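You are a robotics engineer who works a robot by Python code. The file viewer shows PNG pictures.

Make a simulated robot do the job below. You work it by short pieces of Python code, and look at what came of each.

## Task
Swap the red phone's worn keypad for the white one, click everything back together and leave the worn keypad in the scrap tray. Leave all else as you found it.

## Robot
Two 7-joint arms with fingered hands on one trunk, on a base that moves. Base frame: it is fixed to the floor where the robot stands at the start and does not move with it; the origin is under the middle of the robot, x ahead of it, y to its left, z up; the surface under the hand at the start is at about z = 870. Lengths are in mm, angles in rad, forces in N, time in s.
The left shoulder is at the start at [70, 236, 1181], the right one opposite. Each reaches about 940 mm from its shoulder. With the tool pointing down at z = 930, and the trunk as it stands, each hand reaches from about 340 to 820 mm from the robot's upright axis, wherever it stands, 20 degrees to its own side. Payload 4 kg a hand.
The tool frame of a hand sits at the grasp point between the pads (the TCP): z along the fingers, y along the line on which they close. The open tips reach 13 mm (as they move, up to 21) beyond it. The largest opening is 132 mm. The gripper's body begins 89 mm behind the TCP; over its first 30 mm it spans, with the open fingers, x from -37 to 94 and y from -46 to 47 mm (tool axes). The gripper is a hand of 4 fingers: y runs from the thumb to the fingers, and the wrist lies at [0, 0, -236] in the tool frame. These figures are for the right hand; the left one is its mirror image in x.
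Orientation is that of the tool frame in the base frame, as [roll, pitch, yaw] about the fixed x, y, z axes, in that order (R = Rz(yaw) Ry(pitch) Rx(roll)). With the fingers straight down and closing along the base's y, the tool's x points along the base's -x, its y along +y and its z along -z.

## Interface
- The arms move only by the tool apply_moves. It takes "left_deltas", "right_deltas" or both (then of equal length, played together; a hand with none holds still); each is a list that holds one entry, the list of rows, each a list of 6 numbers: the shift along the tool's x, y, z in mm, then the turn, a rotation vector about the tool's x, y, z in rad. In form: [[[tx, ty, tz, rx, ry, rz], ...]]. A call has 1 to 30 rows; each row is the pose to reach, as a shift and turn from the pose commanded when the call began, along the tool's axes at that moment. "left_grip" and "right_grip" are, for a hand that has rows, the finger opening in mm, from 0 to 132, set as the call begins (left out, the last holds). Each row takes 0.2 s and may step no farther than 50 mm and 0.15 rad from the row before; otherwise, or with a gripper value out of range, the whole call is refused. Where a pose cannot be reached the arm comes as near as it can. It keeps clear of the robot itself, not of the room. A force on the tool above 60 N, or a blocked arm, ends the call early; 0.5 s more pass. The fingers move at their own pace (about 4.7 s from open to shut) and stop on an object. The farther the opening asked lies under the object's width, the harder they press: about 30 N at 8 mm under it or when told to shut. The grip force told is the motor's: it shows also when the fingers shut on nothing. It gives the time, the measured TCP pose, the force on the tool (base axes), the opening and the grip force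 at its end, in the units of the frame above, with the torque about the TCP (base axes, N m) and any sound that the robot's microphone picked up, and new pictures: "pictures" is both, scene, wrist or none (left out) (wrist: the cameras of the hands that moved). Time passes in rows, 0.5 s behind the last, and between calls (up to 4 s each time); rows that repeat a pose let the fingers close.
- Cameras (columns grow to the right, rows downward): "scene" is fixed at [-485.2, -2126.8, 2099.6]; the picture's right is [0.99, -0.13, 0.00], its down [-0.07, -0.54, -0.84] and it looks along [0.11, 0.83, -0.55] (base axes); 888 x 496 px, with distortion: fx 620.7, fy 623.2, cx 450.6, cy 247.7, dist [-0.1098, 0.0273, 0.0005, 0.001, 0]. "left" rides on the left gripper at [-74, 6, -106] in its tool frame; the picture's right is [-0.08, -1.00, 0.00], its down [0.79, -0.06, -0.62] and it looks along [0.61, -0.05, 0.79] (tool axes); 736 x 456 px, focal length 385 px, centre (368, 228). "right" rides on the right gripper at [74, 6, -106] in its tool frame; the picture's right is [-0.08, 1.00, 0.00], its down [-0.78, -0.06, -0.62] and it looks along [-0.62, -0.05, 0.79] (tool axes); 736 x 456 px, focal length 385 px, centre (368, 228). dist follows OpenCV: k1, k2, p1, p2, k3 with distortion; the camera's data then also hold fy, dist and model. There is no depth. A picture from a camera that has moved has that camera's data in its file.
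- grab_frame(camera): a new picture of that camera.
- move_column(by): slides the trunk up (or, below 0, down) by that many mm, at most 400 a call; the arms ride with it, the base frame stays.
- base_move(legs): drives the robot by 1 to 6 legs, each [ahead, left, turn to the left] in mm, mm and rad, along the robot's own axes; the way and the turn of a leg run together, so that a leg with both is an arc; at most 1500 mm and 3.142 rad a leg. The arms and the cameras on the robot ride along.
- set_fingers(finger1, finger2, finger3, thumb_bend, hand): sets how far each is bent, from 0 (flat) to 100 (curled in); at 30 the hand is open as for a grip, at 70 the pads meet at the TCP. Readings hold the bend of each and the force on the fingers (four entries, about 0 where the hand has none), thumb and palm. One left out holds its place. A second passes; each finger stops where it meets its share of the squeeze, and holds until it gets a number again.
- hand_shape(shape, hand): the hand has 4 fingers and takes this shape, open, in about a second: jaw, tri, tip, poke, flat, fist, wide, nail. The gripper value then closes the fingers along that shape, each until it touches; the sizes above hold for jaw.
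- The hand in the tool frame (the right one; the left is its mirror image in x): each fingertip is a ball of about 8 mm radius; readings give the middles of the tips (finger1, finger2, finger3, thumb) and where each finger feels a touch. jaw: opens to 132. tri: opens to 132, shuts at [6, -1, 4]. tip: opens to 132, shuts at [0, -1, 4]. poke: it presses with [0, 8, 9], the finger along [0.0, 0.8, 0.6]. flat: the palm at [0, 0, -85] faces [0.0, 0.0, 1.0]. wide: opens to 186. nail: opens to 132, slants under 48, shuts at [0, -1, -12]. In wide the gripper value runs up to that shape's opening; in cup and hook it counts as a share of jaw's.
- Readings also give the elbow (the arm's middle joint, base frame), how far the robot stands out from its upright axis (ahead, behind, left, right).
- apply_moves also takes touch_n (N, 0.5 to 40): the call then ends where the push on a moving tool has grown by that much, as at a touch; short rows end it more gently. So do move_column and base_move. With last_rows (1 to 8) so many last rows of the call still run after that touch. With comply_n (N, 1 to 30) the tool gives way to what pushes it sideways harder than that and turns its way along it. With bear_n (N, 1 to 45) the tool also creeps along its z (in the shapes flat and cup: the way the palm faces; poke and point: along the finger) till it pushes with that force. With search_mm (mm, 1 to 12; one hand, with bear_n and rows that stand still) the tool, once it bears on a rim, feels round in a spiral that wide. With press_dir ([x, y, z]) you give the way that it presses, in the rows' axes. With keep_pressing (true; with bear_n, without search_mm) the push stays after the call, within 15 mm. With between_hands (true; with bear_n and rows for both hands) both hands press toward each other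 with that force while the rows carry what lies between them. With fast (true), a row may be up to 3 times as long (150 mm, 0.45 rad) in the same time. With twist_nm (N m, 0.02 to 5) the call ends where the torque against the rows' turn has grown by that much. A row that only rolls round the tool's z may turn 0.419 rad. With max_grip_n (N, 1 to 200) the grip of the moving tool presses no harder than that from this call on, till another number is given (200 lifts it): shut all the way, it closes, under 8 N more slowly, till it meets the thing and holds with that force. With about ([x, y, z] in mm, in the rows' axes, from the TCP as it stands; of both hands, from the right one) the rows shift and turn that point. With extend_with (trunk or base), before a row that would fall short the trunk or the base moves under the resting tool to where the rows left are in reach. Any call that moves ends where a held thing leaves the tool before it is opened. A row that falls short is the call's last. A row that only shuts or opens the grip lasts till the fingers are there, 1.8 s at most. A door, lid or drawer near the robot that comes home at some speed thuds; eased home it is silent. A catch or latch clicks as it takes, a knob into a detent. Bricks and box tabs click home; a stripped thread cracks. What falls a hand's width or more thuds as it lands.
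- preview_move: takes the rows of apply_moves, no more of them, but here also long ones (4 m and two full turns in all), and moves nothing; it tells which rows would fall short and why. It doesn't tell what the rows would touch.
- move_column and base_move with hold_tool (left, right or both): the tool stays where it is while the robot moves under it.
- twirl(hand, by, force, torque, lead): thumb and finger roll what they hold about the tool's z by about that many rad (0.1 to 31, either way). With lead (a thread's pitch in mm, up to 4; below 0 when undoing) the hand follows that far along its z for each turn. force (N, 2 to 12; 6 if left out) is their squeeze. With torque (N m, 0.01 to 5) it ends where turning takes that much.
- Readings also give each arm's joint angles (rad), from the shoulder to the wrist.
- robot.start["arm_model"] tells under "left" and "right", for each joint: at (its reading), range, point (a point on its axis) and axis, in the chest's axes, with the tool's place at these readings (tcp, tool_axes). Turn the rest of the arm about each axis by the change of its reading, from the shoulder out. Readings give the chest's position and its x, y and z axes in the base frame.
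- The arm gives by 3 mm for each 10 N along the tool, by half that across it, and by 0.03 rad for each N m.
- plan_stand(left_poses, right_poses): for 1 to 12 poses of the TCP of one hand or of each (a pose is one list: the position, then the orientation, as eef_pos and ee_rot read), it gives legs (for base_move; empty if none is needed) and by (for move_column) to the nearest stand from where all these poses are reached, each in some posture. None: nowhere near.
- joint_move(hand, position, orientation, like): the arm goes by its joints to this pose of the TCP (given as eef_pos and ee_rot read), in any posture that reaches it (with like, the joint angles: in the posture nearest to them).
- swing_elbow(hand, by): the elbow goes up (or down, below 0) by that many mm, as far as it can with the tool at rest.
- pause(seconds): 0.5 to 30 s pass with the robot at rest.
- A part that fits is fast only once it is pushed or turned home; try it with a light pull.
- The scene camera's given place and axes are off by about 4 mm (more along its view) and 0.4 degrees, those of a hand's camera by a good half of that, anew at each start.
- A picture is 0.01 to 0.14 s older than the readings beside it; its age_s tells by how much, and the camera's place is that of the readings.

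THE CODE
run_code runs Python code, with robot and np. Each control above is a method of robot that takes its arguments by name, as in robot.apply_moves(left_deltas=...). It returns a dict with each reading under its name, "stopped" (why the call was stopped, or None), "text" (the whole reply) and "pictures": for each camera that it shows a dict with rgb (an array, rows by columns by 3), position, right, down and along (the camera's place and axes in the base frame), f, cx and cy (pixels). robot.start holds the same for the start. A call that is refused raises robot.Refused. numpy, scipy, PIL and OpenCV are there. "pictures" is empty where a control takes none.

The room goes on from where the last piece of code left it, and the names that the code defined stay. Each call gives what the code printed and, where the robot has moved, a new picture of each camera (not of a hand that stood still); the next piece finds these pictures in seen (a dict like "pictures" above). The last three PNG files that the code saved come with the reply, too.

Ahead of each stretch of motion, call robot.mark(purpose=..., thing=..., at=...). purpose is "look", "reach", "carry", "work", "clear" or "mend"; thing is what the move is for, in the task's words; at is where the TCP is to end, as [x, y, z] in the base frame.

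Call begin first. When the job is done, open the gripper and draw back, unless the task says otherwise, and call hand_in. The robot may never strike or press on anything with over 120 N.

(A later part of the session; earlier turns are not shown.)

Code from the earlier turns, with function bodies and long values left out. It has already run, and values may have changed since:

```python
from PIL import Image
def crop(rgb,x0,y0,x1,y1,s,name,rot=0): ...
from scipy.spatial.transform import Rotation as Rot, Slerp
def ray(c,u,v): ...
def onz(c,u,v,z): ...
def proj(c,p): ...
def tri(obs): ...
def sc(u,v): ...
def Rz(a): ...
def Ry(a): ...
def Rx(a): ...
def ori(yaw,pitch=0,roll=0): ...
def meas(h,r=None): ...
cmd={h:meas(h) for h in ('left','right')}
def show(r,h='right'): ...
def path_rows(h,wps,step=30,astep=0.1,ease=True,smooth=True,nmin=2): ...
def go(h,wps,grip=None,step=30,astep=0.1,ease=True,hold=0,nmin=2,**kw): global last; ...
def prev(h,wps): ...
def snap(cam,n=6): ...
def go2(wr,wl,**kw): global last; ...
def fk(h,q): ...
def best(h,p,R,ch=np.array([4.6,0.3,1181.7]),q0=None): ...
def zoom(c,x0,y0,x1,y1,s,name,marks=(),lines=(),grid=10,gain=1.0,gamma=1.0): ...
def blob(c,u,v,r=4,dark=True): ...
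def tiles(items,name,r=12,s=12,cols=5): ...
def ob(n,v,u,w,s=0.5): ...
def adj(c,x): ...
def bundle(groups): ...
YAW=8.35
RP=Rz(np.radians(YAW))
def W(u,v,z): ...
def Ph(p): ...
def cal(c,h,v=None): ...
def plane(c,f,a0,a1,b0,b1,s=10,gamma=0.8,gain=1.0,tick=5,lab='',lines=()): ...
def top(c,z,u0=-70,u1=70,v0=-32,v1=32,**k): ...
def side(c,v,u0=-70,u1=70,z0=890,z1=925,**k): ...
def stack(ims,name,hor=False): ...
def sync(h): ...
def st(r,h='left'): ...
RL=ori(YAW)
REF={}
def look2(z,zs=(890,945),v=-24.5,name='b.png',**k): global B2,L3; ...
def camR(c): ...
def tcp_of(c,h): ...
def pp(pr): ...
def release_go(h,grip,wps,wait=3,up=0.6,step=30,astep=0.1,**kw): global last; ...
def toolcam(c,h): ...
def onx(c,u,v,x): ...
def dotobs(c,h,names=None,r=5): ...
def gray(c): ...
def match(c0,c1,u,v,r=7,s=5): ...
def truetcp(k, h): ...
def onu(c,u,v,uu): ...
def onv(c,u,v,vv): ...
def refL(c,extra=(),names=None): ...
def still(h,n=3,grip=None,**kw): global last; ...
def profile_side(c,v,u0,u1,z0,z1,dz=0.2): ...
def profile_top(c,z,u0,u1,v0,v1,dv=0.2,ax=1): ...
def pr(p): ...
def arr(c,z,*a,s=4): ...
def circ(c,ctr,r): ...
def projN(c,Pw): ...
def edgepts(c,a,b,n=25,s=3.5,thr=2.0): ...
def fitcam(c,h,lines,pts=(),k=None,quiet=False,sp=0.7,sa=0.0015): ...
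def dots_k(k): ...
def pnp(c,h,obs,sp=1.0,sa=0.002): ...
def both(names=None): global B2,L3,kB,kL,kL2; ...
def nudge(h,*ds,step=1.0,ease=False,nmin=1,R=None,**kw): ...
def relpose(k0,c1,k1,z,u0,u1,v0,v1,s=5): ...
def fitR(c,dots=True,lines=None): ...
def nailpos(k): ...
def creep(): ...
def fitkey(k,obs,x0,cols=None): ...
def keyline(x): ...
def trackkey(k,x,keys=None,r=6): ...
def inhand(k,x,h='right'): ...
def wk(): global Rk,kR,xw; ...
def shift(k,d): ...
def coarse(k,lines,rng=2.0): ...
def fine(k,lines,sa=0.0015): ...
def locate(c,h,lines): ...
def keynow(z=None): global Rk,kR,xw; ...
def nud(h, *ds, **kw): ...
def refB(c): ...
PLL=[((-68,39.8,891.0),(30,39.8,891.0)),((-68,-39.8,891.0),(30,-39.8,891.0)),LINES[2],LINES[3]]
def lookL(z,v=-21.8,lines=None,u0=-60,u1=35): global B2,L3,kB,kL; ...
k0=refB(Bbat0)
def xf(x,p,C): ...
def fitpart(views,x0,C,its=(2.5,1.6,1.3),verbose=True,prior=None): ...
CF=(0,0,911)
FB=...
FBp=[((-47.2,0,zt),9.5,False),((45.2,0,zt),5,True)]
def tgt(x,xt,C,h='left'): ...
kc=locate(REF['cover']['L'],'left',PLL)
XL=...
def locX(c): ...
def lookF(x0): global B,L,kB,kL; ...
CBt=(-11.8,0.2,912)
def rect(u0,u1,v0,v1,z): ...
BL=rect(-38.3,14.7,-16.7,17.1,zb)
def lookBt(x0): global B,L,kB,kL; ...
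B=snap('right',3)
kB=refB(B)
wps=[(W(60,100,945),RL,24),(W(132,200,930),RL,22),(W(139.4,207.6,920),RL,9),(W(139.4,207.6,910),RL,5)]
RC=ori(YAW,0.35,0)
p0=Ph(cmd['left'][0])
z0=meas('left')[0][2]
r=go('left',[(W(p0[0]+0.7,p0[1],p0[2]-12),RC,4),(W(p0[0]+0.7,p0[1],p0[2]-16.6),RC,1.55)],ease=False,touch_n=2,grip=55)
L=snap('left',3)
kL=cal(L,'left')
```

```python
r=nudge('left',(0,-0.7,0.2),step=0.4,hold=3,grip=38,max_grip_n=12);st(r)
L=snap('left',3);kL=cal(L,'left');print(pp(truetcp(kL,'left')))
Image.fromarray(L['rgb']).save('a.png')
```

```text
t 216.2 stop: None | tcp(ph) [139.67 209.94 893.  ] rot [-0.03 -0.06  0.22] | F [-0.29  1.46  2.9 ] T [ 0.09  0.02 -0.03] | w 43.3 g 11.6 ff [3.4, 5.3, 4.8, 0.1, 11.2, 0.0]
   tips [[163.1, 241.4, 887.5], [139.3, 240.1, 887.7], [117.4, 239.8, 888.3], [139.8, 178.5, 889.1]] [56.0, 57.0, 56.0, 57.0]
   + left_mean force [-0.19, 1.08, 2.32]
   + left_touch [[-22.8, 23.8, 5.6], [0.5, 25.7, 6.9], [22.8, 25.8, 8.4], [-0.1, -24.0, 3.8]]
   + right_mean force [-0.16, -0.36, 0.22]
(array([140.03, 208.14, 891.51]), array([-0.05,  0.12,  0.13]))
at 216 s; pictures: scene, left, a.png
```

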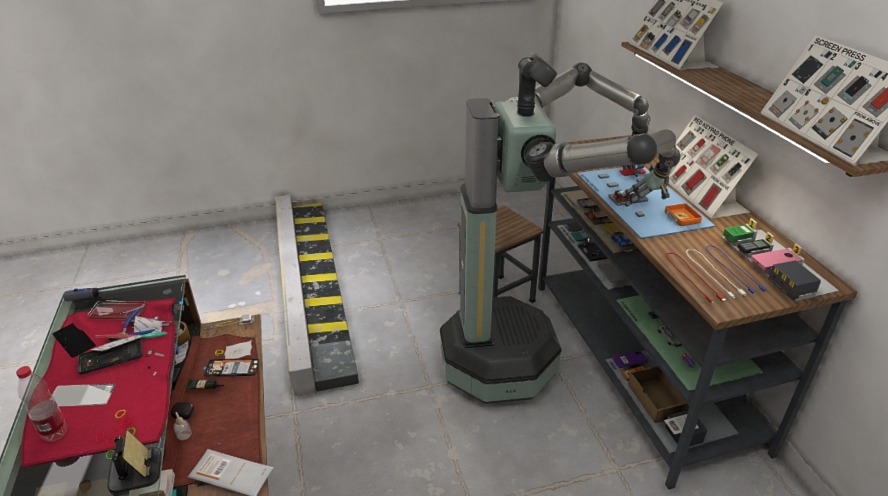

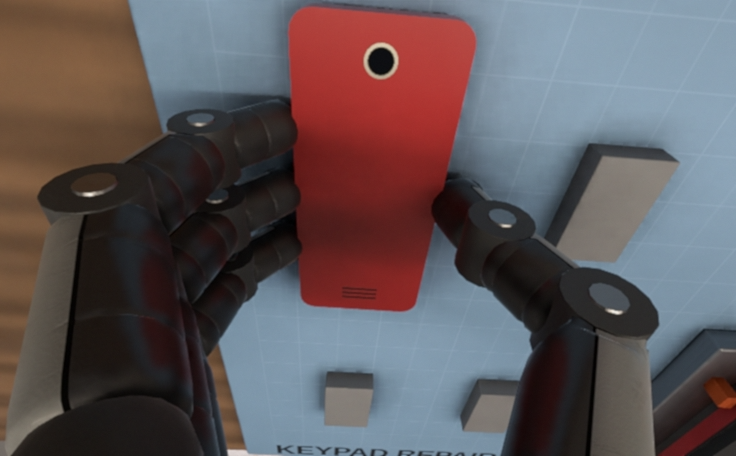

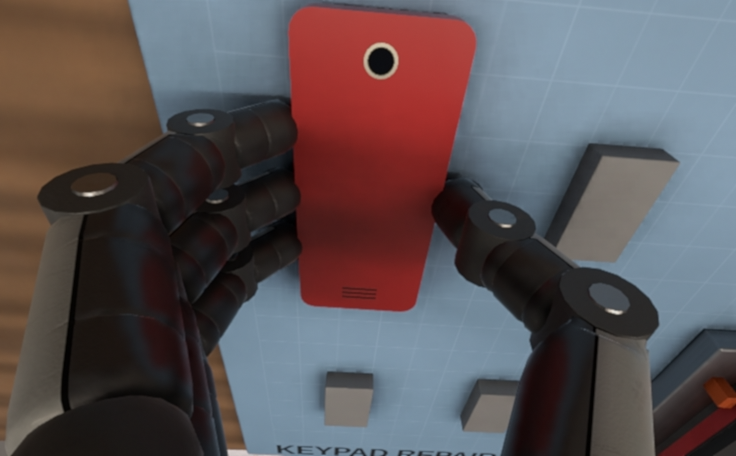

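```python
REF['cover2']=dict(L=L,pose=cmd['left'],r=r)
p0=Ph(cmd['left'][0]);print(p0)
robot.mark(purpose='carry',thing='back cover',at=[float(x) for x in W(0.4,-1.9,919)])
r=go('left',[(W(p0[0],p0[1],906),RC,5),(W(p0[0]-8,p0[1]-12,928),RC,14),(W(70,105,946),RC,28),(W(5,5,942),RC,26),(W(0.4,-1.9,936),RC,8),(W(0.4,-1.9,926.5),RC,4)]);st(r)
L=snap('left',3);B=snap('right',3);kB=refB(B)
PLX=[((-60,39.8,891.0),(55,39.8,891.0)),((-60,-39.8,891.0),(55,-39.8,891.0))]+PLL[2:]+XL
kL=locX(L)
for p in [(381,61),(359,293)]: print(match(REF['cover2']['L'],L,*p,r=20))
zc=915.6;CC=(0,0,912)
CL=[((-49,-24.2,zc),(-25,-24.2,zc)),((15,-24.2,zc),(49,-24.2,zc)),((-49,24.2,zc),(-36,24.2,zc)),((34,24.2,zc),(49,24.2,zc)),((-55.8,-16,zc),(-55.8,16,zc)),((56.3,-16,zc),(56.3,16,zc))]
CBl=[((-49,-24.2,zc),(-15,-24.2,zc)),((15,-24.2,zc),(49,-24.2,zc)),((-49,24.2,zc),(-36,24.2,zc)),((34,24.2,zc),(49,24.2,zc)),((-55.8,-16,zc),(-55.8,16,zc)),((56.3,-16,zc),(56.3,16,zc))]
CLp=[((45.1,0,zc),16,True)]
print('seated');kc=locX(REF['cover']['L']);kcB=refB(REF['cover']['B'])
xc0=fitpart([(kcB,CBl,[]),(kc,CL,CLp)],np.zeros(6),CC)
xc=fitpart([(kB,CBl,[]),(kL,CL,CLp)],[0,0,Ph(truetcp(kL,'left')[0])[2]-916.9,0,0,0],CC,its=(4,2.5,1.6,1.3))
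stack([top(kL,zc+xc[2],-70,70,-35,35,s=10,gamma=0.6,tick=10),side(kB,-24.1,-70,70,890,945,s=10,gamma=0.6)],'a.png')
```

```text
[140.1 206.9 894. ]
t 221.4 stop: None | tcp(ph) [  1.25   0.22 925.8 ] rot [-0.15 -0.06  0.22] | F [ 0.17  0.48 -0.8 ] T [-0.02 -0.02  0.01] | w 43.3 g 12.0 ff [3.3, 4.5, 3.7, 0.0, 11.5, 0.1]
   tips [[24.5, 30.4, 920.7], [0.8, 30.4, 920.4], [-21.1, 30.0, 921.0], [1.4, -31.2, 922.0]] [56.0, 57.0, 56.0, 57.0]
   + left_touch [[-23.4, 23.6, 5.3], [0.0, 24.3, 5.1], [22.4, 24.5, 5.0], [-0.3, -24.3, 4.1]]
  refB 16 0.22
  res [(20, -0.11), (17, 0.19), (7, -0.1), (10, 0.56), (29, -0.0), (30, 0.0), (26, 0.01), (30, 0.11), (30, -0.29), (30, -0.01)]
  coarse [ 0.  -1.  -0.5] tcp (array([  2.18,  -0.99, 923.14]), array([-0.05,  0.12,  0.03])) cmd (array([  0.4,  -1.9, 926.5]), array([-0.  , -0.35,  0.  ]))
(np.float64(380.96377731487155), np.float64(60.90232136845589), np.float32(0.9915136))
(359, 293, 0)
seated
  res [(18, 0.14), (12, 0.07), (16, -0.06), (13, -0.04), (19, 0.01), (30, 0.0), (6, -0.12), (6, 1.17), (1, 0.95), (29, -0.64)]
  coarse [ 0.   -0.25  0.  ] tcp (array([  0.51,  -1.24, 915.33]), array([-0.41,  0.1 , -0.12])) cmd (array([  0.4,  -1.9, 926.5]), array([-0.  , -0.35,  0.  ]))
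  refB 16 0.15
  edges [(15, -0.11), (15, 0.0), (15, -0.11), (15, -0.1), (15, 0.39), (15, -0.31), (14, 0.35), (15, 0.09), (15, -0.21), (15, 0.1), (15, 0.28), (15, -0.31)]
  pts [[-0.06, -0.22]]
  pose [-0.1   0.14 -0.13 -0.07  0.1  -0.09]
  edges [(15, 0.1), (15, 0.1), (15, -0.01), (15, 0.1), (15, 0.7), (15, -0.1), (15, 0.59), (13, 0.6), (15, -0.31), (15, -0.2), (15, -0.1), (15, -0.1)]
  pts [[-0.01, -0.11]]
  pose [ 2.49  0.47  7.17 -0.64 -0.19  0.28]
at 221 s; pictures: scene, left, a.png
```

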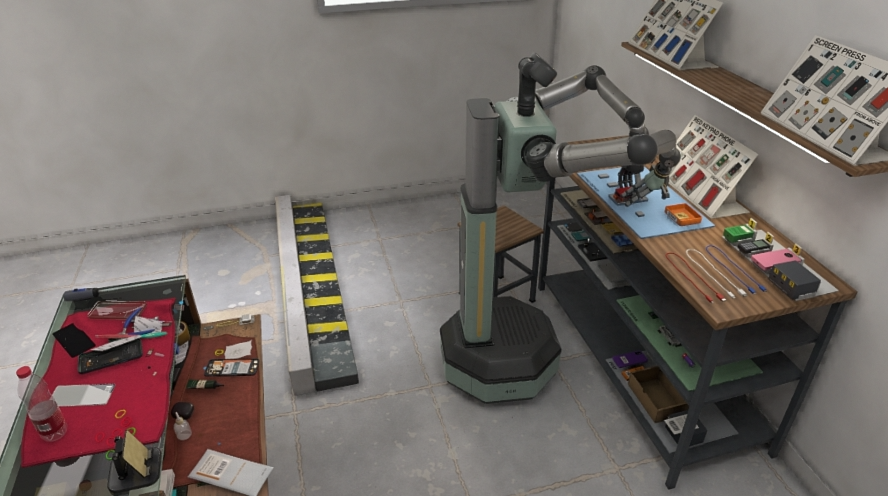

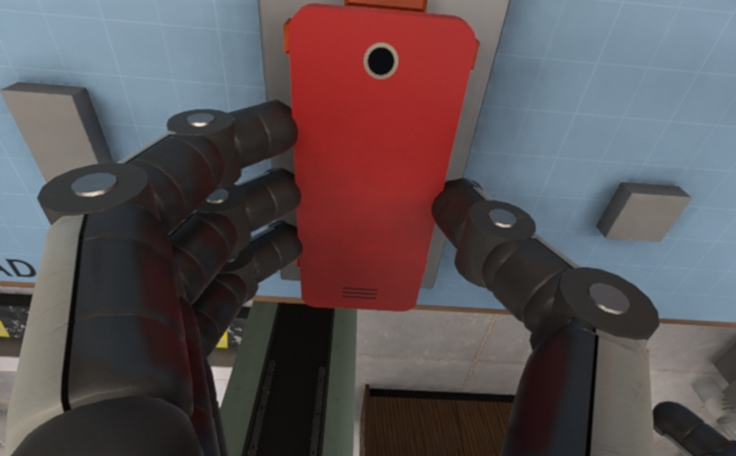

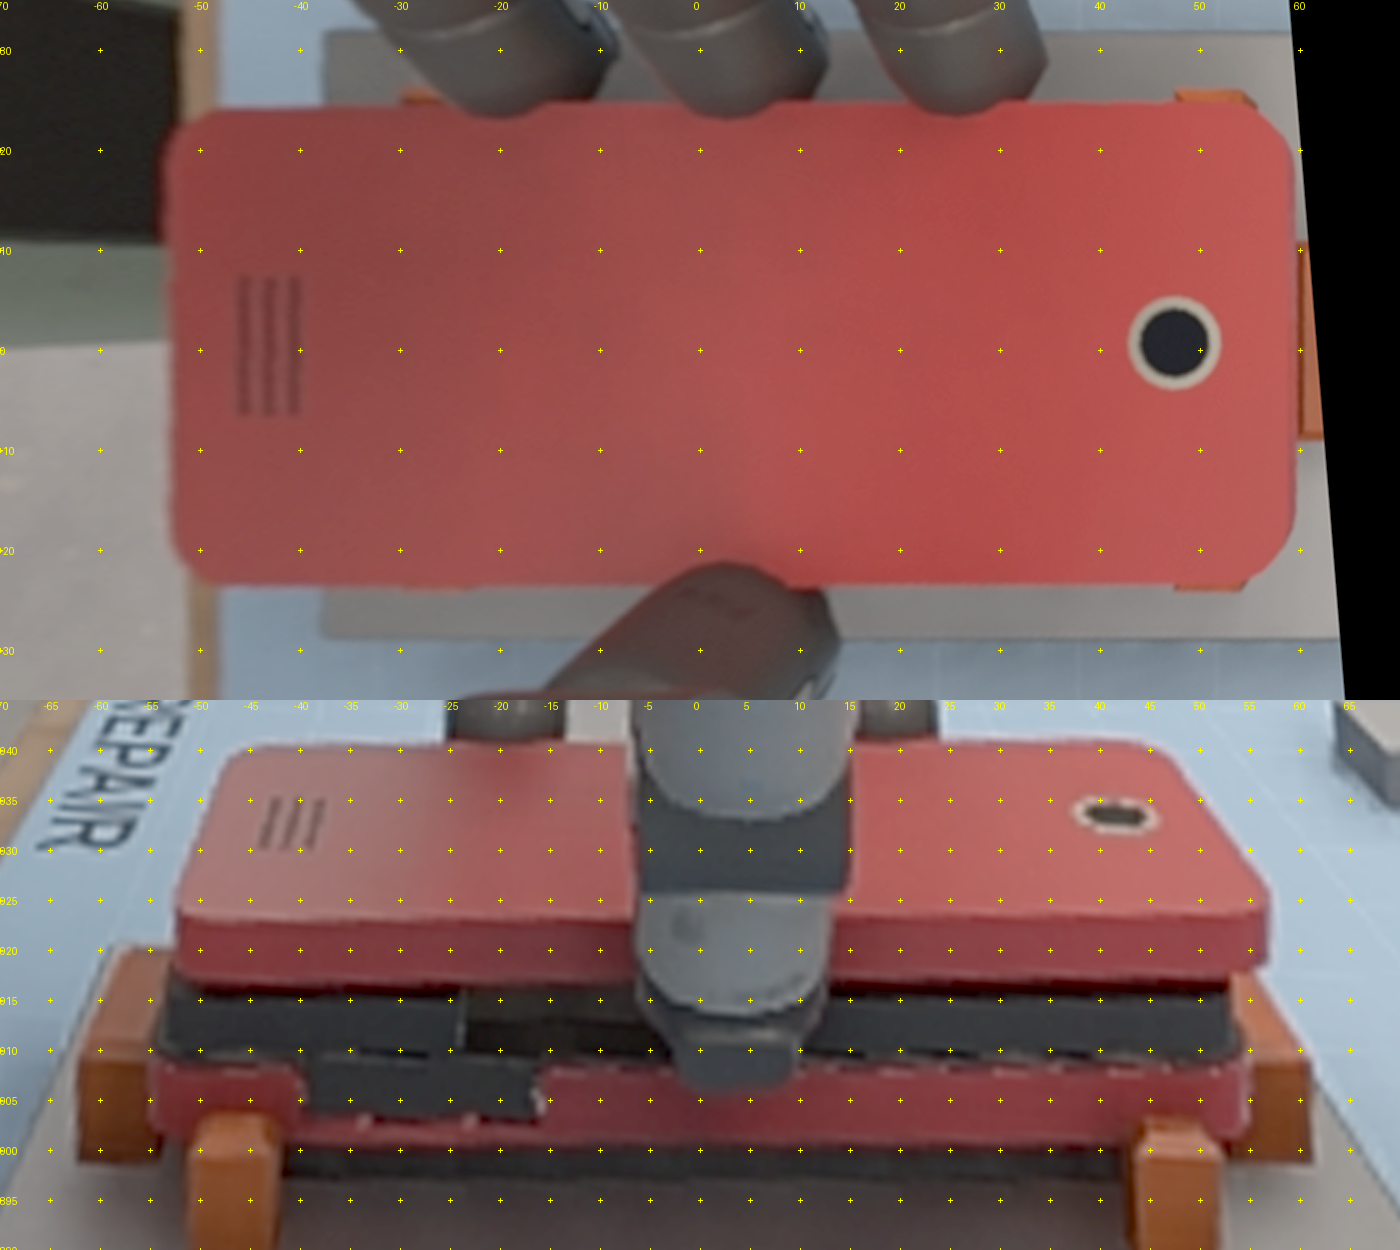

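```python
w1=tgt(xc-xc0,[0.35,0,5.9,0,-0.1,0.05],CC)
r=go('left',[w1+(0.9,)],ease=False,touch_n=2);st(r)
def lookC(x0):
    global L,B,kB,kL
    L=snap('left',3);B=snap('right',3);kB=refB(B);kL=locX(L)
    x=fitpart([(kB,CBl,[]),(kL,CL,CLp)],x0,CC,its=(4,2.5,1.6,1.3))
    print('  rel',(x-xc0).round(2))
    stack([top(kL,zc+x[2],-70,70,-35,35,s=10,gamma=0.6,tick=10),side(kB,-24.1,-70,70,890,945,s=10,gamma=0.6)],'a.png')
    return x
xc=lookC([0,0,5.8,0,0,0])
```

```text
t 222.4 stop: None | tcp(ph) [ -0.78  -0.49 923.9 ] rot [ 0.49  0.11 -0.24] | F [-0.52 -0.13 -0.5 ] T [ 0.    0.   -0.02] | w 43.3 g 12.1 ff [3.3, 4.5, 3.8, 0.0, 11.5, 0.1]
   tips [[22.7, 29.6, 919.1], [-1.0, 29.8, 918.9], [-22.9, 29.5, 919.5], [-0.9, -31.9, 919.7]] [56.0, 57.0, 56.0, 57.0]
   + left_touch [[-22.2, 24.1, 5.3], [-0.4, 23.9, 5.0], [23.2, 24.0, 5.3], [-0.3, -24.2, 3.3]]
  refB 16 0.16
  res [(23, 0.09), (22, 0.19), (8, -0.19), (15, 0.59), (29, 0.01), (30, 0.0), (26, 0.01), (30, -0.0), (30, -0.1), (30, -0.12)]
  coarse [ 0.75 -0.75 -1.  ] tcp (array([ -0.72,  -0.69, 922.18]), array([ 0.53,  0.04, -0.45])) cmd (array([ -1.81,  -2.28, 925.11]), array([ 0.57, -0.16, -0.32]))
  edges [(15, 0.09), (15, 0.11), (15, 0.08), (15, -0.0), (15, 0.6), (15, -0.3), (15, 0.28), (15, 0.49), (15, -0.53), (15, -0.3), (15, -0.11), (15, -0.1)]
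  pts [[-0.02, -0.11]]
  pose [-0.41  0.86  6.18 -0.01 -0.25 -0.27]
  rel [-0.31  0.71  6.31  0.06 -0.35 -0.18]
at 222 s; pictures: scene, a.png
```

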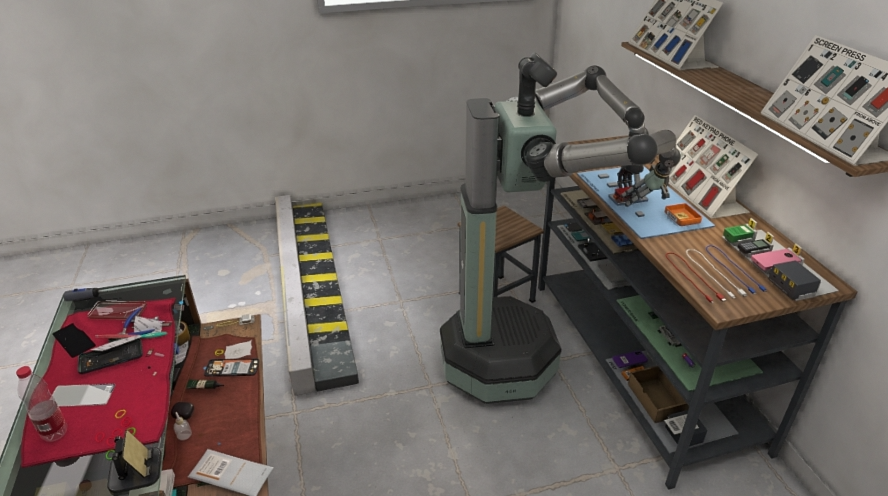

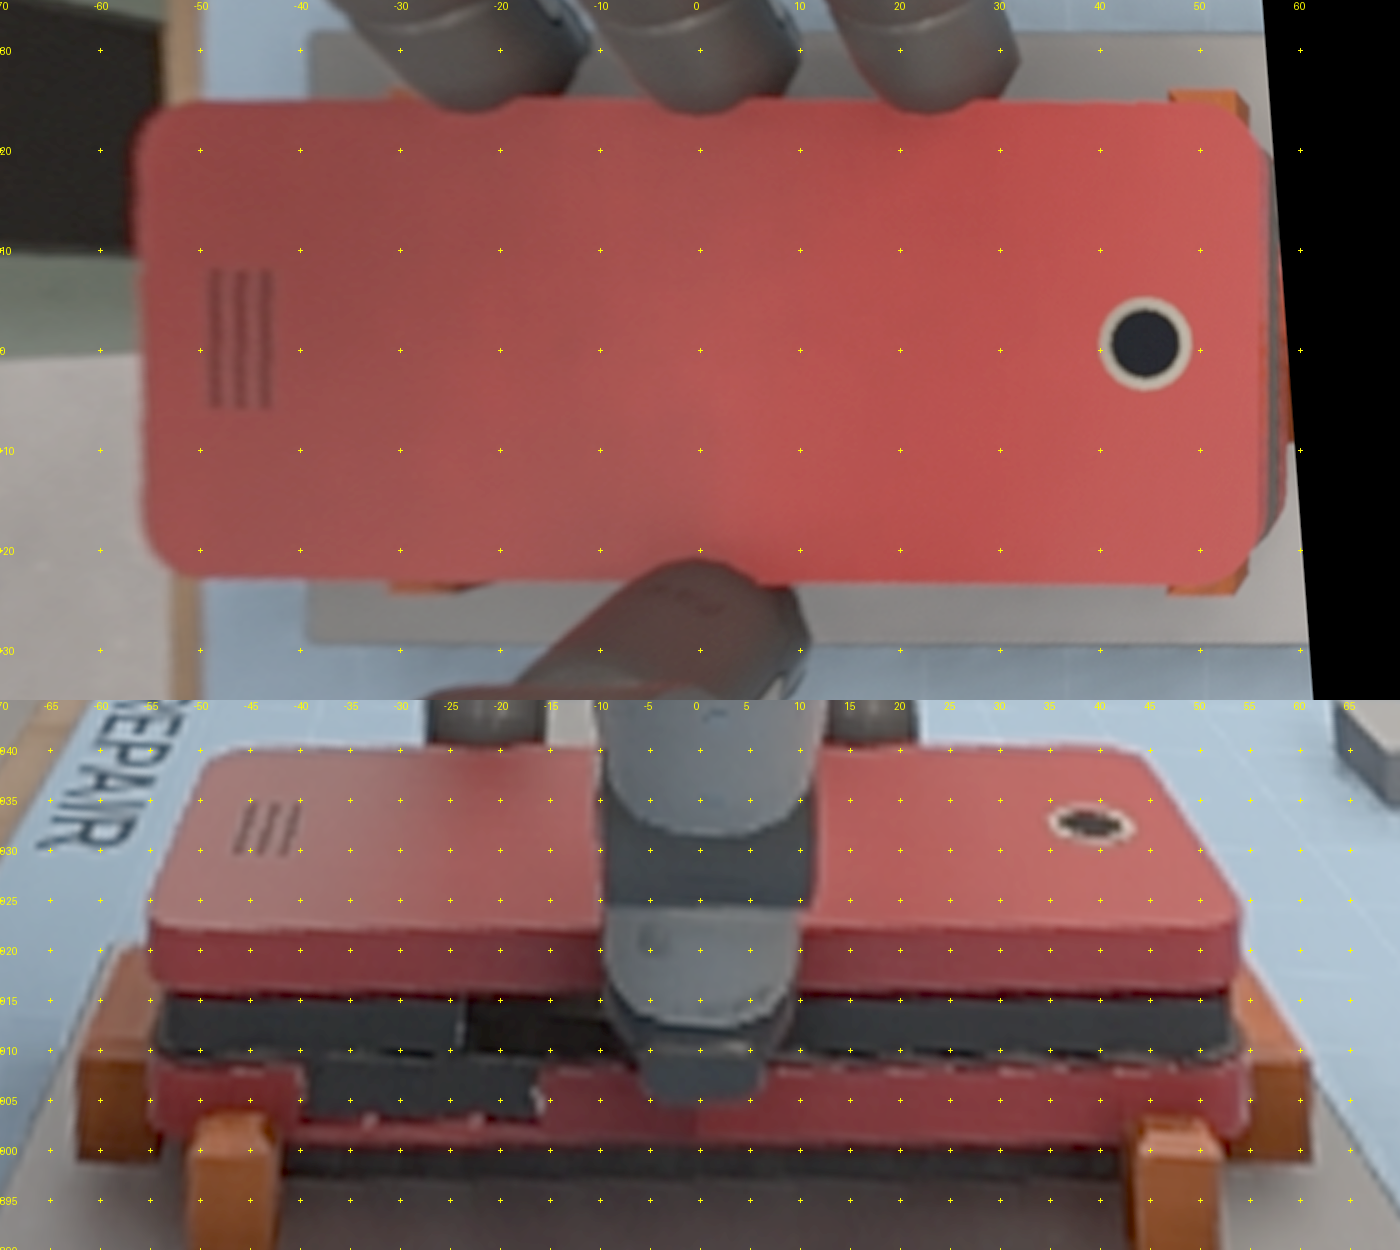

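```python
Rn=RP@Rot.from_rotvec(np.radians([0,0.15,0.17])).as_matrix()@RP.T@cmd['left'][1]
r=nud('left',(0.12,-0.58,-0.7),(0,0,-2.0),step=0.7,R=Rn,touch_n=2);st(r)
xc=lookC([0,0,4.0,0,0,0])
```

```text
t 223.7 stop: None | tcp(ph) [ -0.23  -1.58 920.1 ] rot [ 0.55  0.11 -0.24] | F [ 0.17  1.19 -0.1 ] T [ 0.03 -0.01  0.01] | w 43.3 g 12.0 ff [3.4, 4.5, 3.7, 0.0, 11.6, 0.1]
   tips [[23.3, 28.5, 915.3], [-0.4, 28.7, 915.1], [-22.3, 28.5, 915.7], [-0.4, -32.9, 915.9]] [56.0, 57.0, 56.0, 57.0]
   + left_touch [[-23.2, 24.0, 5.1], [0.4, 24.0, 5.1], [24.5, 23.4, 4.8], [-0.7, -24.2, 4.2]]
  refB 16 0.3
  res [(18, 0.01), (22, 0.32), (16, 0.55), (12, 0.45), (24, 0.01), (30, -0.0), (17, -0.01), (30, 0.15), (30, -0.15), (30, -0.09)]
  coarse [-0.25 -0.5   0.  ] tcp (array([ -0.78,  -1.69, 919.1 ]), array([ 0.56,  0.09, -0.46])) cmd (array([ -1.69,  -2.86, 922.41]), array([ 0.57, -0.  , -0.15]))
  edges [(15, -0.01), (15, 0.1), (15, -0.02), (15, -0.0), (15, 0.6), (15, -0.2), (12, 0.5), (14, 0.41), (15, -0.31), (15, -0.09), (15, -0.01), (15, -0.09)]
  pts [[-0.05, -0.12]]
  pose [-0.46 -0.18  3.07  0.03 -0.48 -0.19]
  rel [-0.36 -0.32  3.2   0.09 -0.58 -0.11]
at 224 s; pictures: scene, left, a.png
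```

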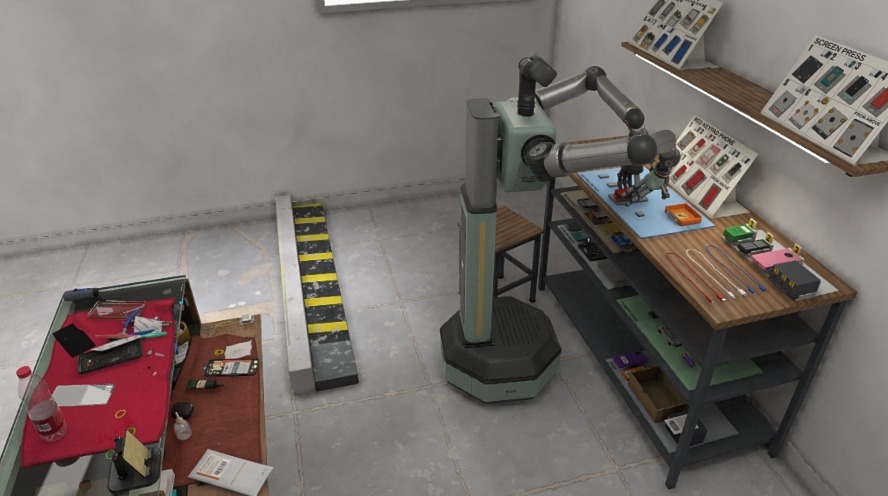

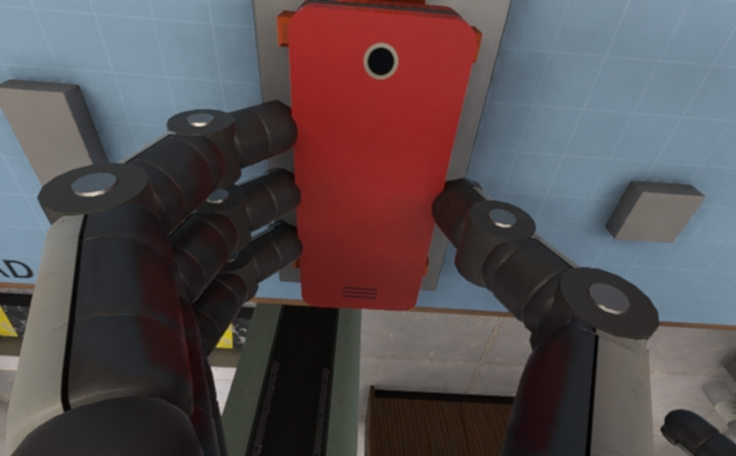

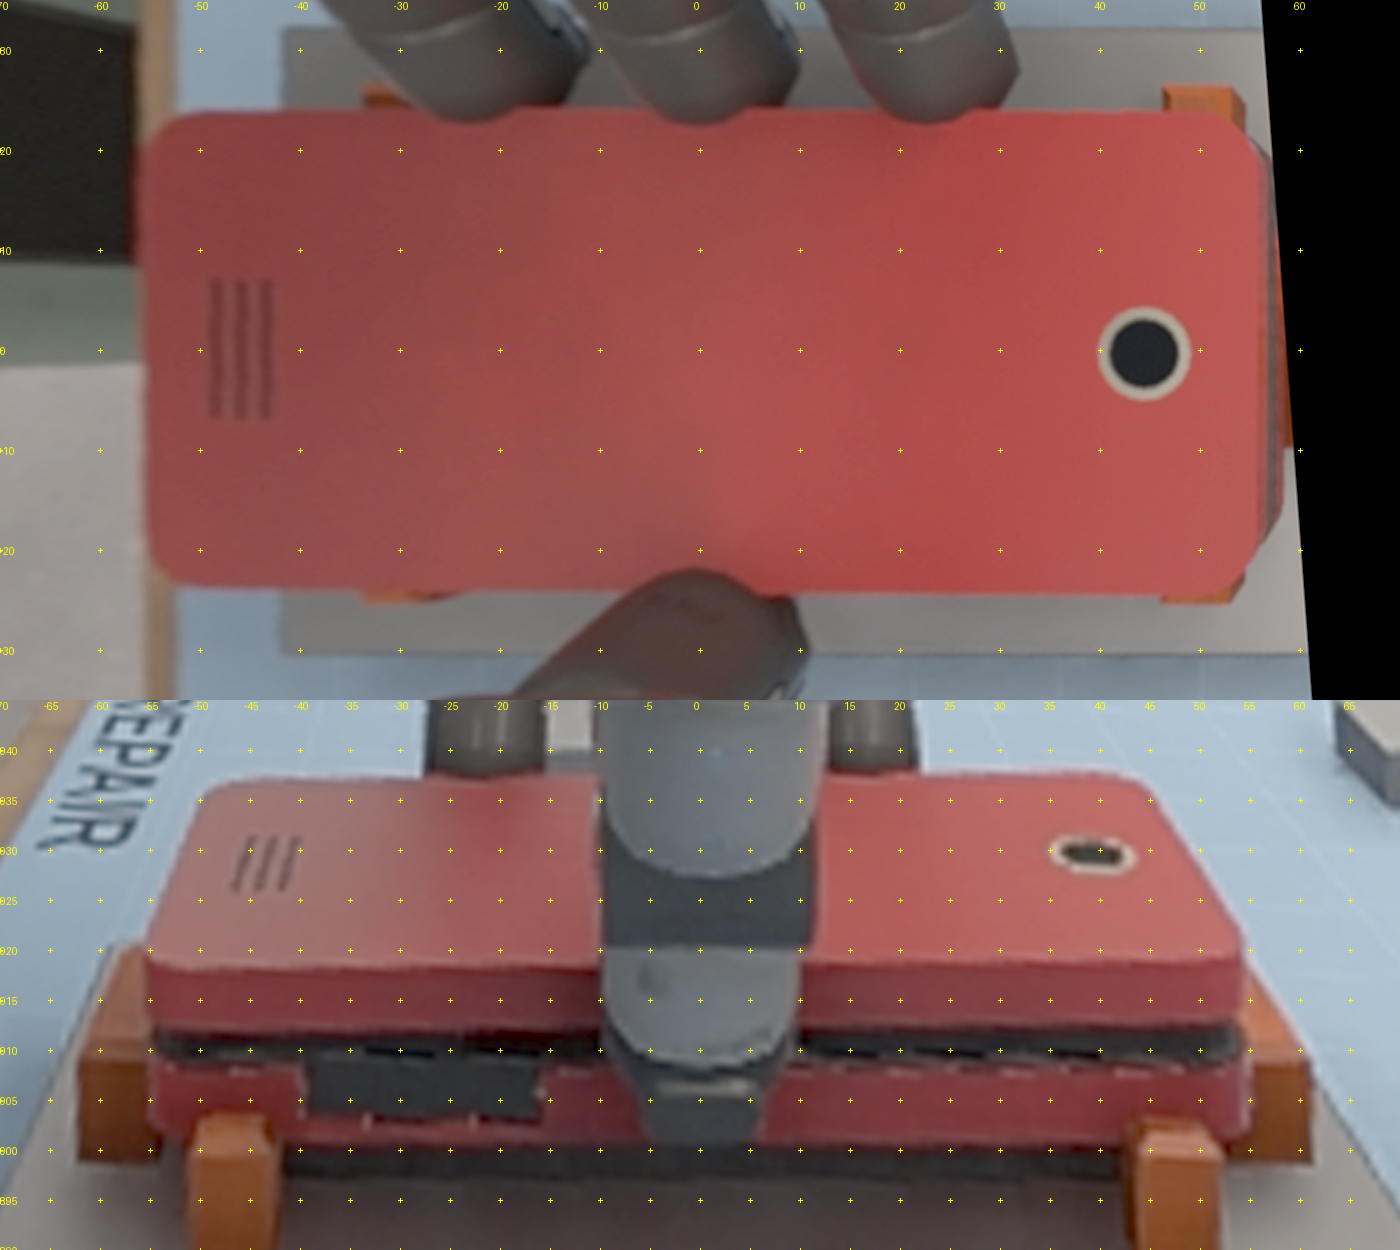

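```python
robot.mark(purpose='work',thing='back cover',at=[float(v) for v in cmd['left'][0]+[0,0,-3.5]])
Rn=RP@Rot.from_rotvec(np.radians([0,0.25,0.05])).as_matrix()@RP.T@cmd['left'][1]
r=nud('left',(0.35,0.25,-1.0),(0,0,-4.2),step=1.05,R=Rn,touch_n=7);st(r)
xc=lookC([0,0,0.2,0,0,0])
```

```text
t 225.1 stop: None | tcp(ph) [ -1.11  -1.35 916.5 ] rot [0.84 0.46 0.22] | F [ 2.06 -1.11  3.1 ] T [ 0.03  0.02 -0.02] | w 43.3 g 11.8 ff [3.6, 4.7, 3.7, 0.0, 12.4, 0.0]
   tips [[22.1, 28.9, 911.8], [-1.6, 28.9, 911.6], [-23.5, 28.5, 912.4], [-1.0, -32.7, 912.1]] [57.0, 57.0, 56.0, 57.0]
   + left_touch [[-23.4, 23.7, 4.2], [0.4, 23.9, 4.7], [23.4, 24.3, 4.3], [-0.2, -24.0, 3.7]]
   + heard snap
  refB 16 0.18
  res [(20, 0.07), (22, 0.37), (16, -0.3), (18, 0.2), (21, 0.01), (30, -0.01), (10, -0.1), (30, 0.1), (30, -0.2), (30, -0.21)]
  coarse [-1.25  0.75 -0.5 ] tcp (array([ -0.64,  -1.37, 915.19]), array([0.72, 0.51, 0.06])) cmd (array([ -1.34,  -2.61, 917.21]), array([ 0.57,  0.25, -0.1 ]))
  edges [(15, -0.09), (15, 0.0), (15, 0.0), (15, -0.01), (15, 0.61), (15, -0.2), (15, 0.29), (15, 0.2), (15, -0.21), (15, -0.1), (15, 0.02), (14, -0.2)]
  pts [[-0.03, -0.15]]
  pose [ 0.    0.12 -0.26 -0.16 -0.05  0.18]
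  rel [ 0.1  -0.03 -0.13 -0.09 -0.15  0.27]
at 225 s; pictures: scene, left, a.png
```

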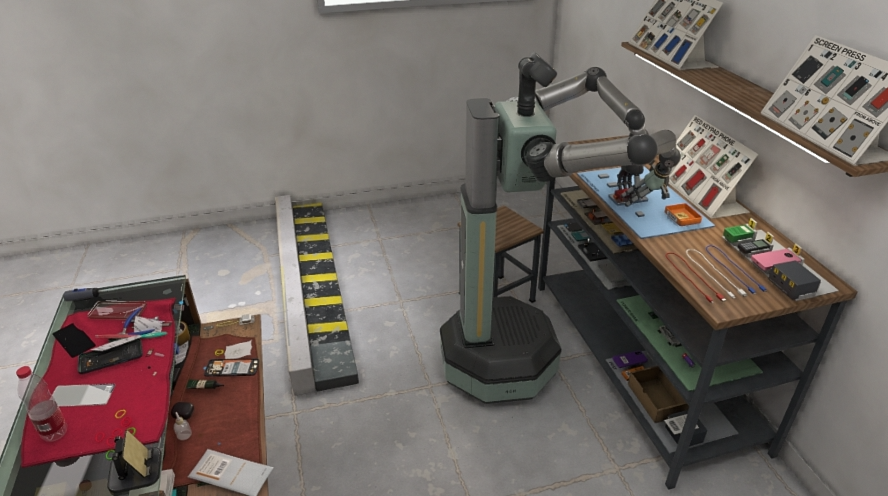

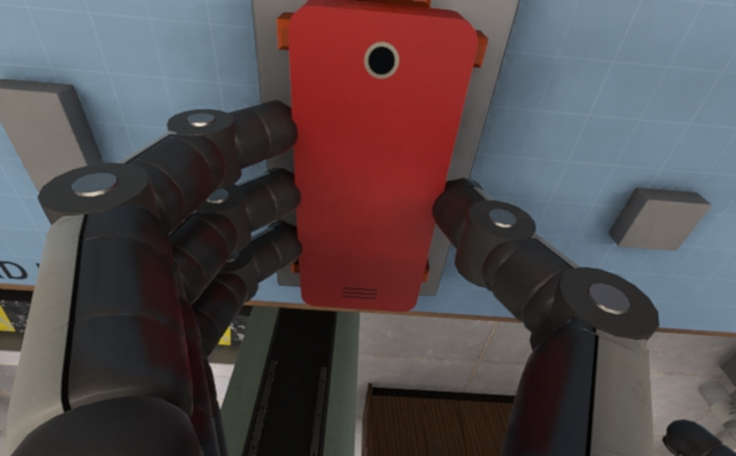

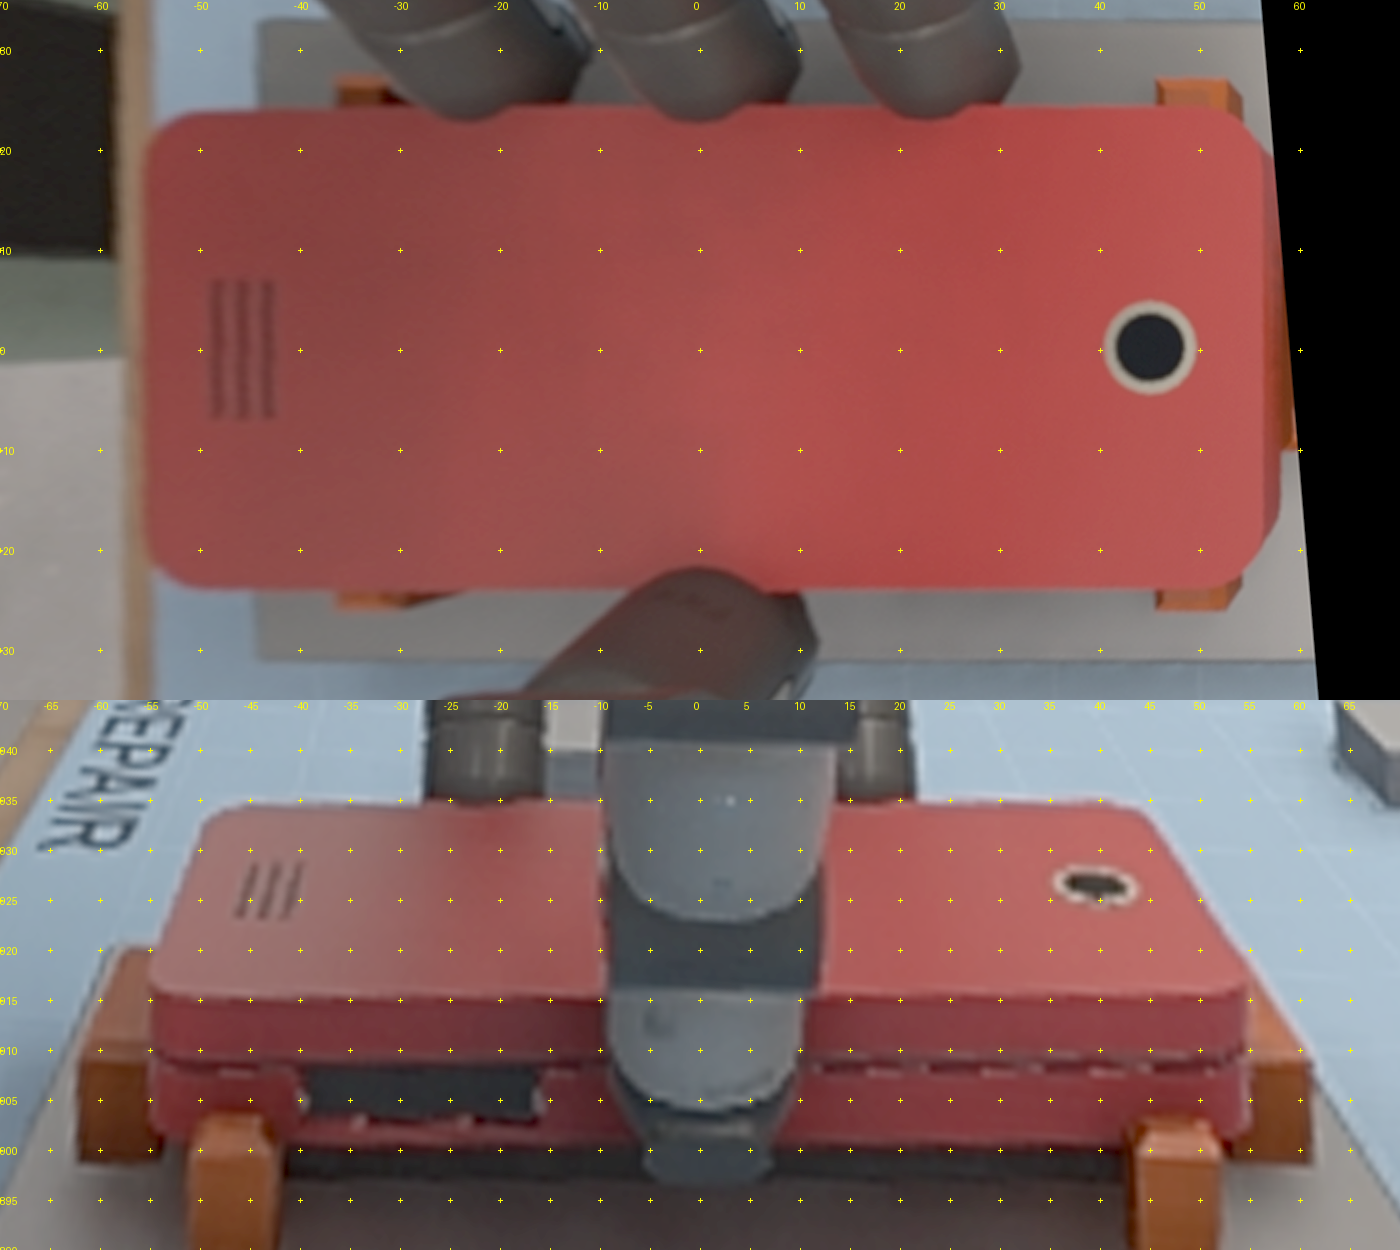

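```python
r=nud('left',(0.2,-0.1,2.5),step=0.85,hold=2);st(r)
xc=lookC([0,0,0,0,0,0])
```

```text
t 226.2 stop: None | tcp(ph) [ -1.12  -1.45 916.8 ] rot [0.84 0.46 0.22] | F [2.85 0.8  1.1 ] T [ 0.02 -0.02 -0.04] | w 43.3 g 11.8 ff [3.7, 4.9, 3.8, 0.0, 11.9, 0.0]
   tips [[22.1, 28.8, 912.1], [-1.6, 28.8, 911.9], [-23.5, 28.4, 912.7], [-1.0, -32.8, 912.4]] [56.0, 57.0, 56.0, 57.0]
   + left_mean force [3.0, 1.25, 0.91]
   + left_touch [[-23.3, 23.4, 5.4], [0.4, 23.6, 5.1], [23.8, 24.4, 5.4], [0.1, -23.8, 3.8]]
   + right_mean force [-0.38, -0.14, 0.14]
  refB 15 0.35
  res [(19, 0.08), (27, 0.39), (16, -0.21), (18, 0.32), (21, 0.0), (30, -0.01), (10, -0.11), (30, 0.11), (30, -0.29), (30, -0.19)]
  coarse [-1.25  1.   -0.5 ] tcp (array([ -0.69,  -1.42, 915.49]), array([0.76, 0.53, 0.06])) cmd (array([ -1.14,  -2.71, 919.71]), array([ 0.57,  0.25, -0.1 ]))
  edges [(15, 0.0), (15, 0.1), (15, 0.0), (15, -0.0), (15, 0.8), (15, -0.2), (15, 0.37), (15, 0.19), (15, -0.32), (15, -0.1), (14, 0.01), (13, -0.2)]
  pts [[-0.03, -0.16]]
  pose [-0.01  0.13 -0.23 -0.1  -0.05  0.2 ]
  rel [ 0.09 -0.01 -0.11 -0.03 -0.15  0.29]
at 226 s; pictures: scene, a.png
```

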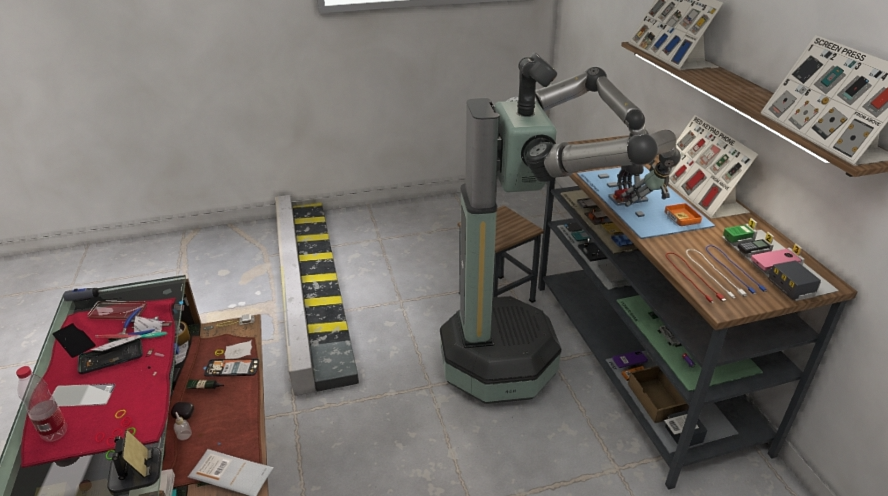

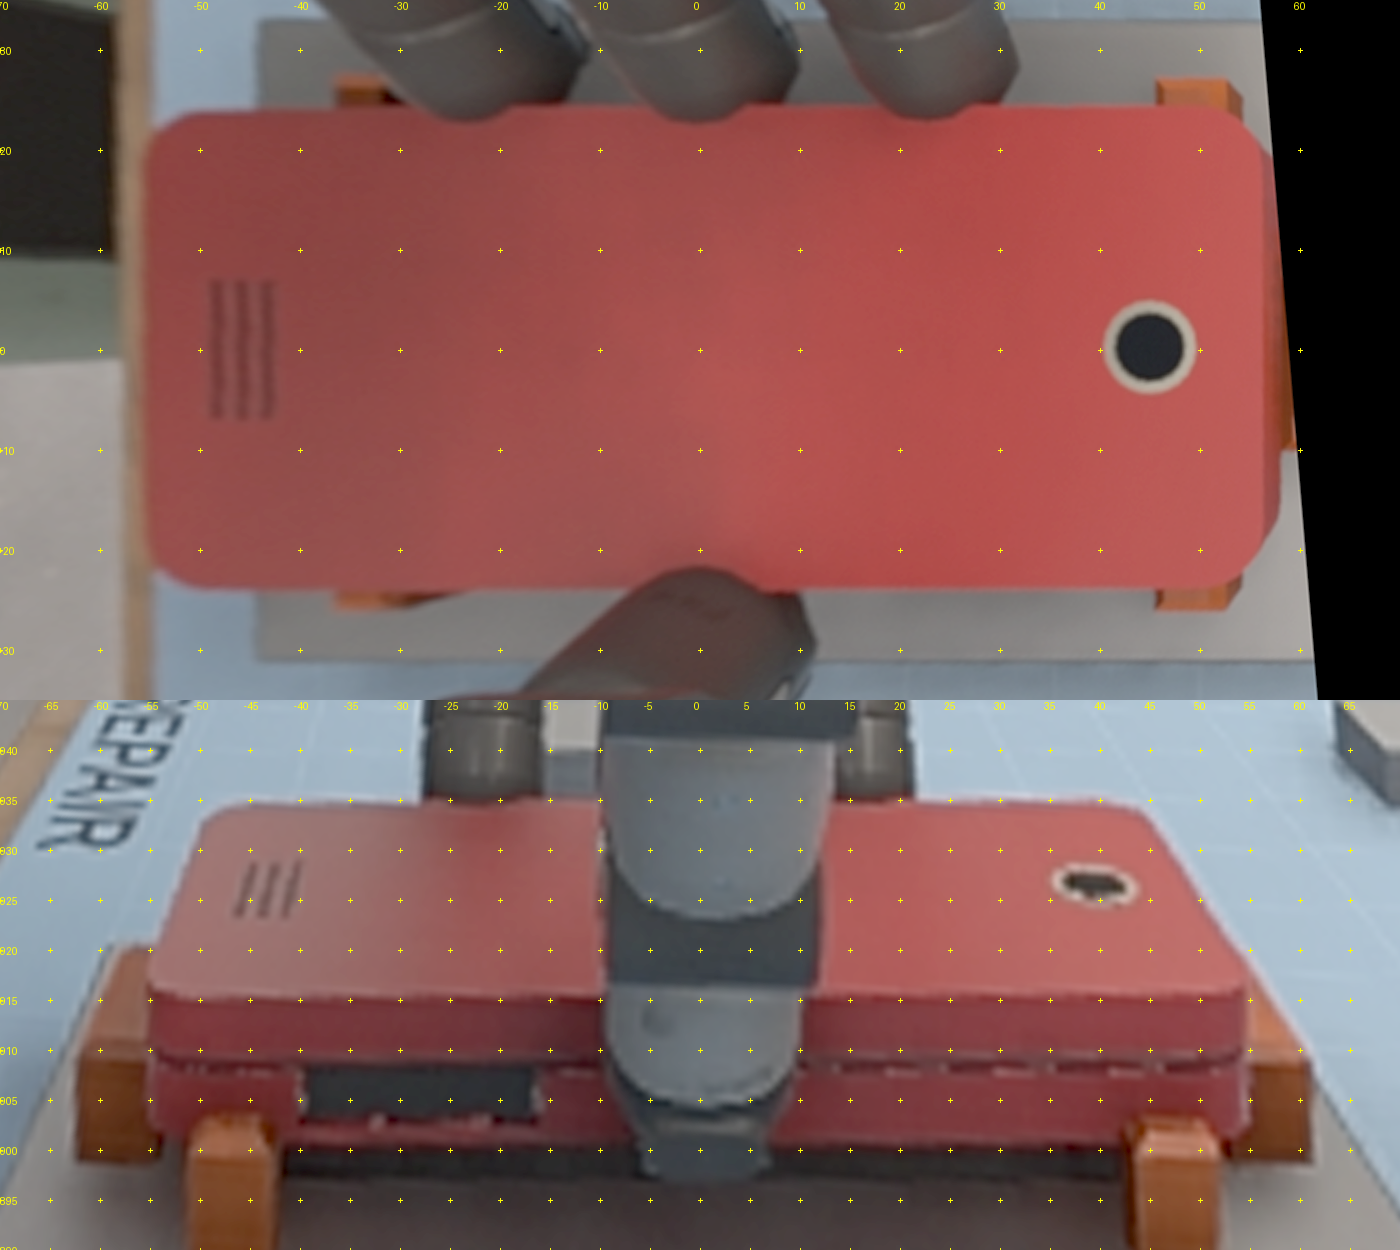

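```python
r=nud('left',(0.4,0.15,1.6),step=0.85,hold=2);st(r)
xc=lookC([0,0,0,0,0,0])
```

```text
t 227.1 stop: None | tcp(ph) [ -0.31  -0.76 918.6 ] rot [0.66 0.63 0.16] | F [ 0.12 -1.23 -4.1 ] T [-0.02 -0.03  0.  ] | w 43.2 g 11.8 ff [3.1, 4.4, 3.6, 0.0, 11.8, 0.0]
   tips [[22.9, 29.5, 913.7], [-0.8, 29.5, 913.7], [-22.6, 29.1, 914.5], [-0.3, -32.1, 914.3]] [57.0, 57.0, 57.0, 57.0]
   + left_mean force [1.12, -0.47, -3.46]
   + left_touch [[-22.8, 24.3, 4.5], [0.1, 24.3, 4.1], [22.8, 24.3, 5.2], [-0.3, -24.0, 3.8]]
   + right_mean force [-0.14, -0.07, 0.08]
  refB 15 0.25
  res [(20, -0.07), (23, 0.27), (16, -0.32), (17, 0.37), (22, 0.02), (30, 0.0), (13, 0.01), (30, -0.0), (30, -0.11), (30, -0.13)]
  coarse [ 0.25  0.   -1.5 ] tcp (array([ -0.38,  -1.32, 916.51]), array([0.71, 0.61, 0.  ])) cmd (array([ -0.74,  -2.56, 921.31]), array([ 0.57,  0.25, -0.1 ]))
  edges [(15, 0.0), (15, 0.01), (15, -0.01), (15, -0.0), (15, 0.6), (15, -0.3), (15, 0.39), (15, 0.29), (15, -0.31), (15, -0.1), (15, 0.1), (14, -0.18)]
  pts [[-0.02, -0.18]]
  pose [-0.01  0.07 -0.18 -0.04  0.01  0.13]
  rel [ 0.09 -0.07 -0.05  0.03 -0.09  0.22]
at 227 s; pictures: scene, a.png
```

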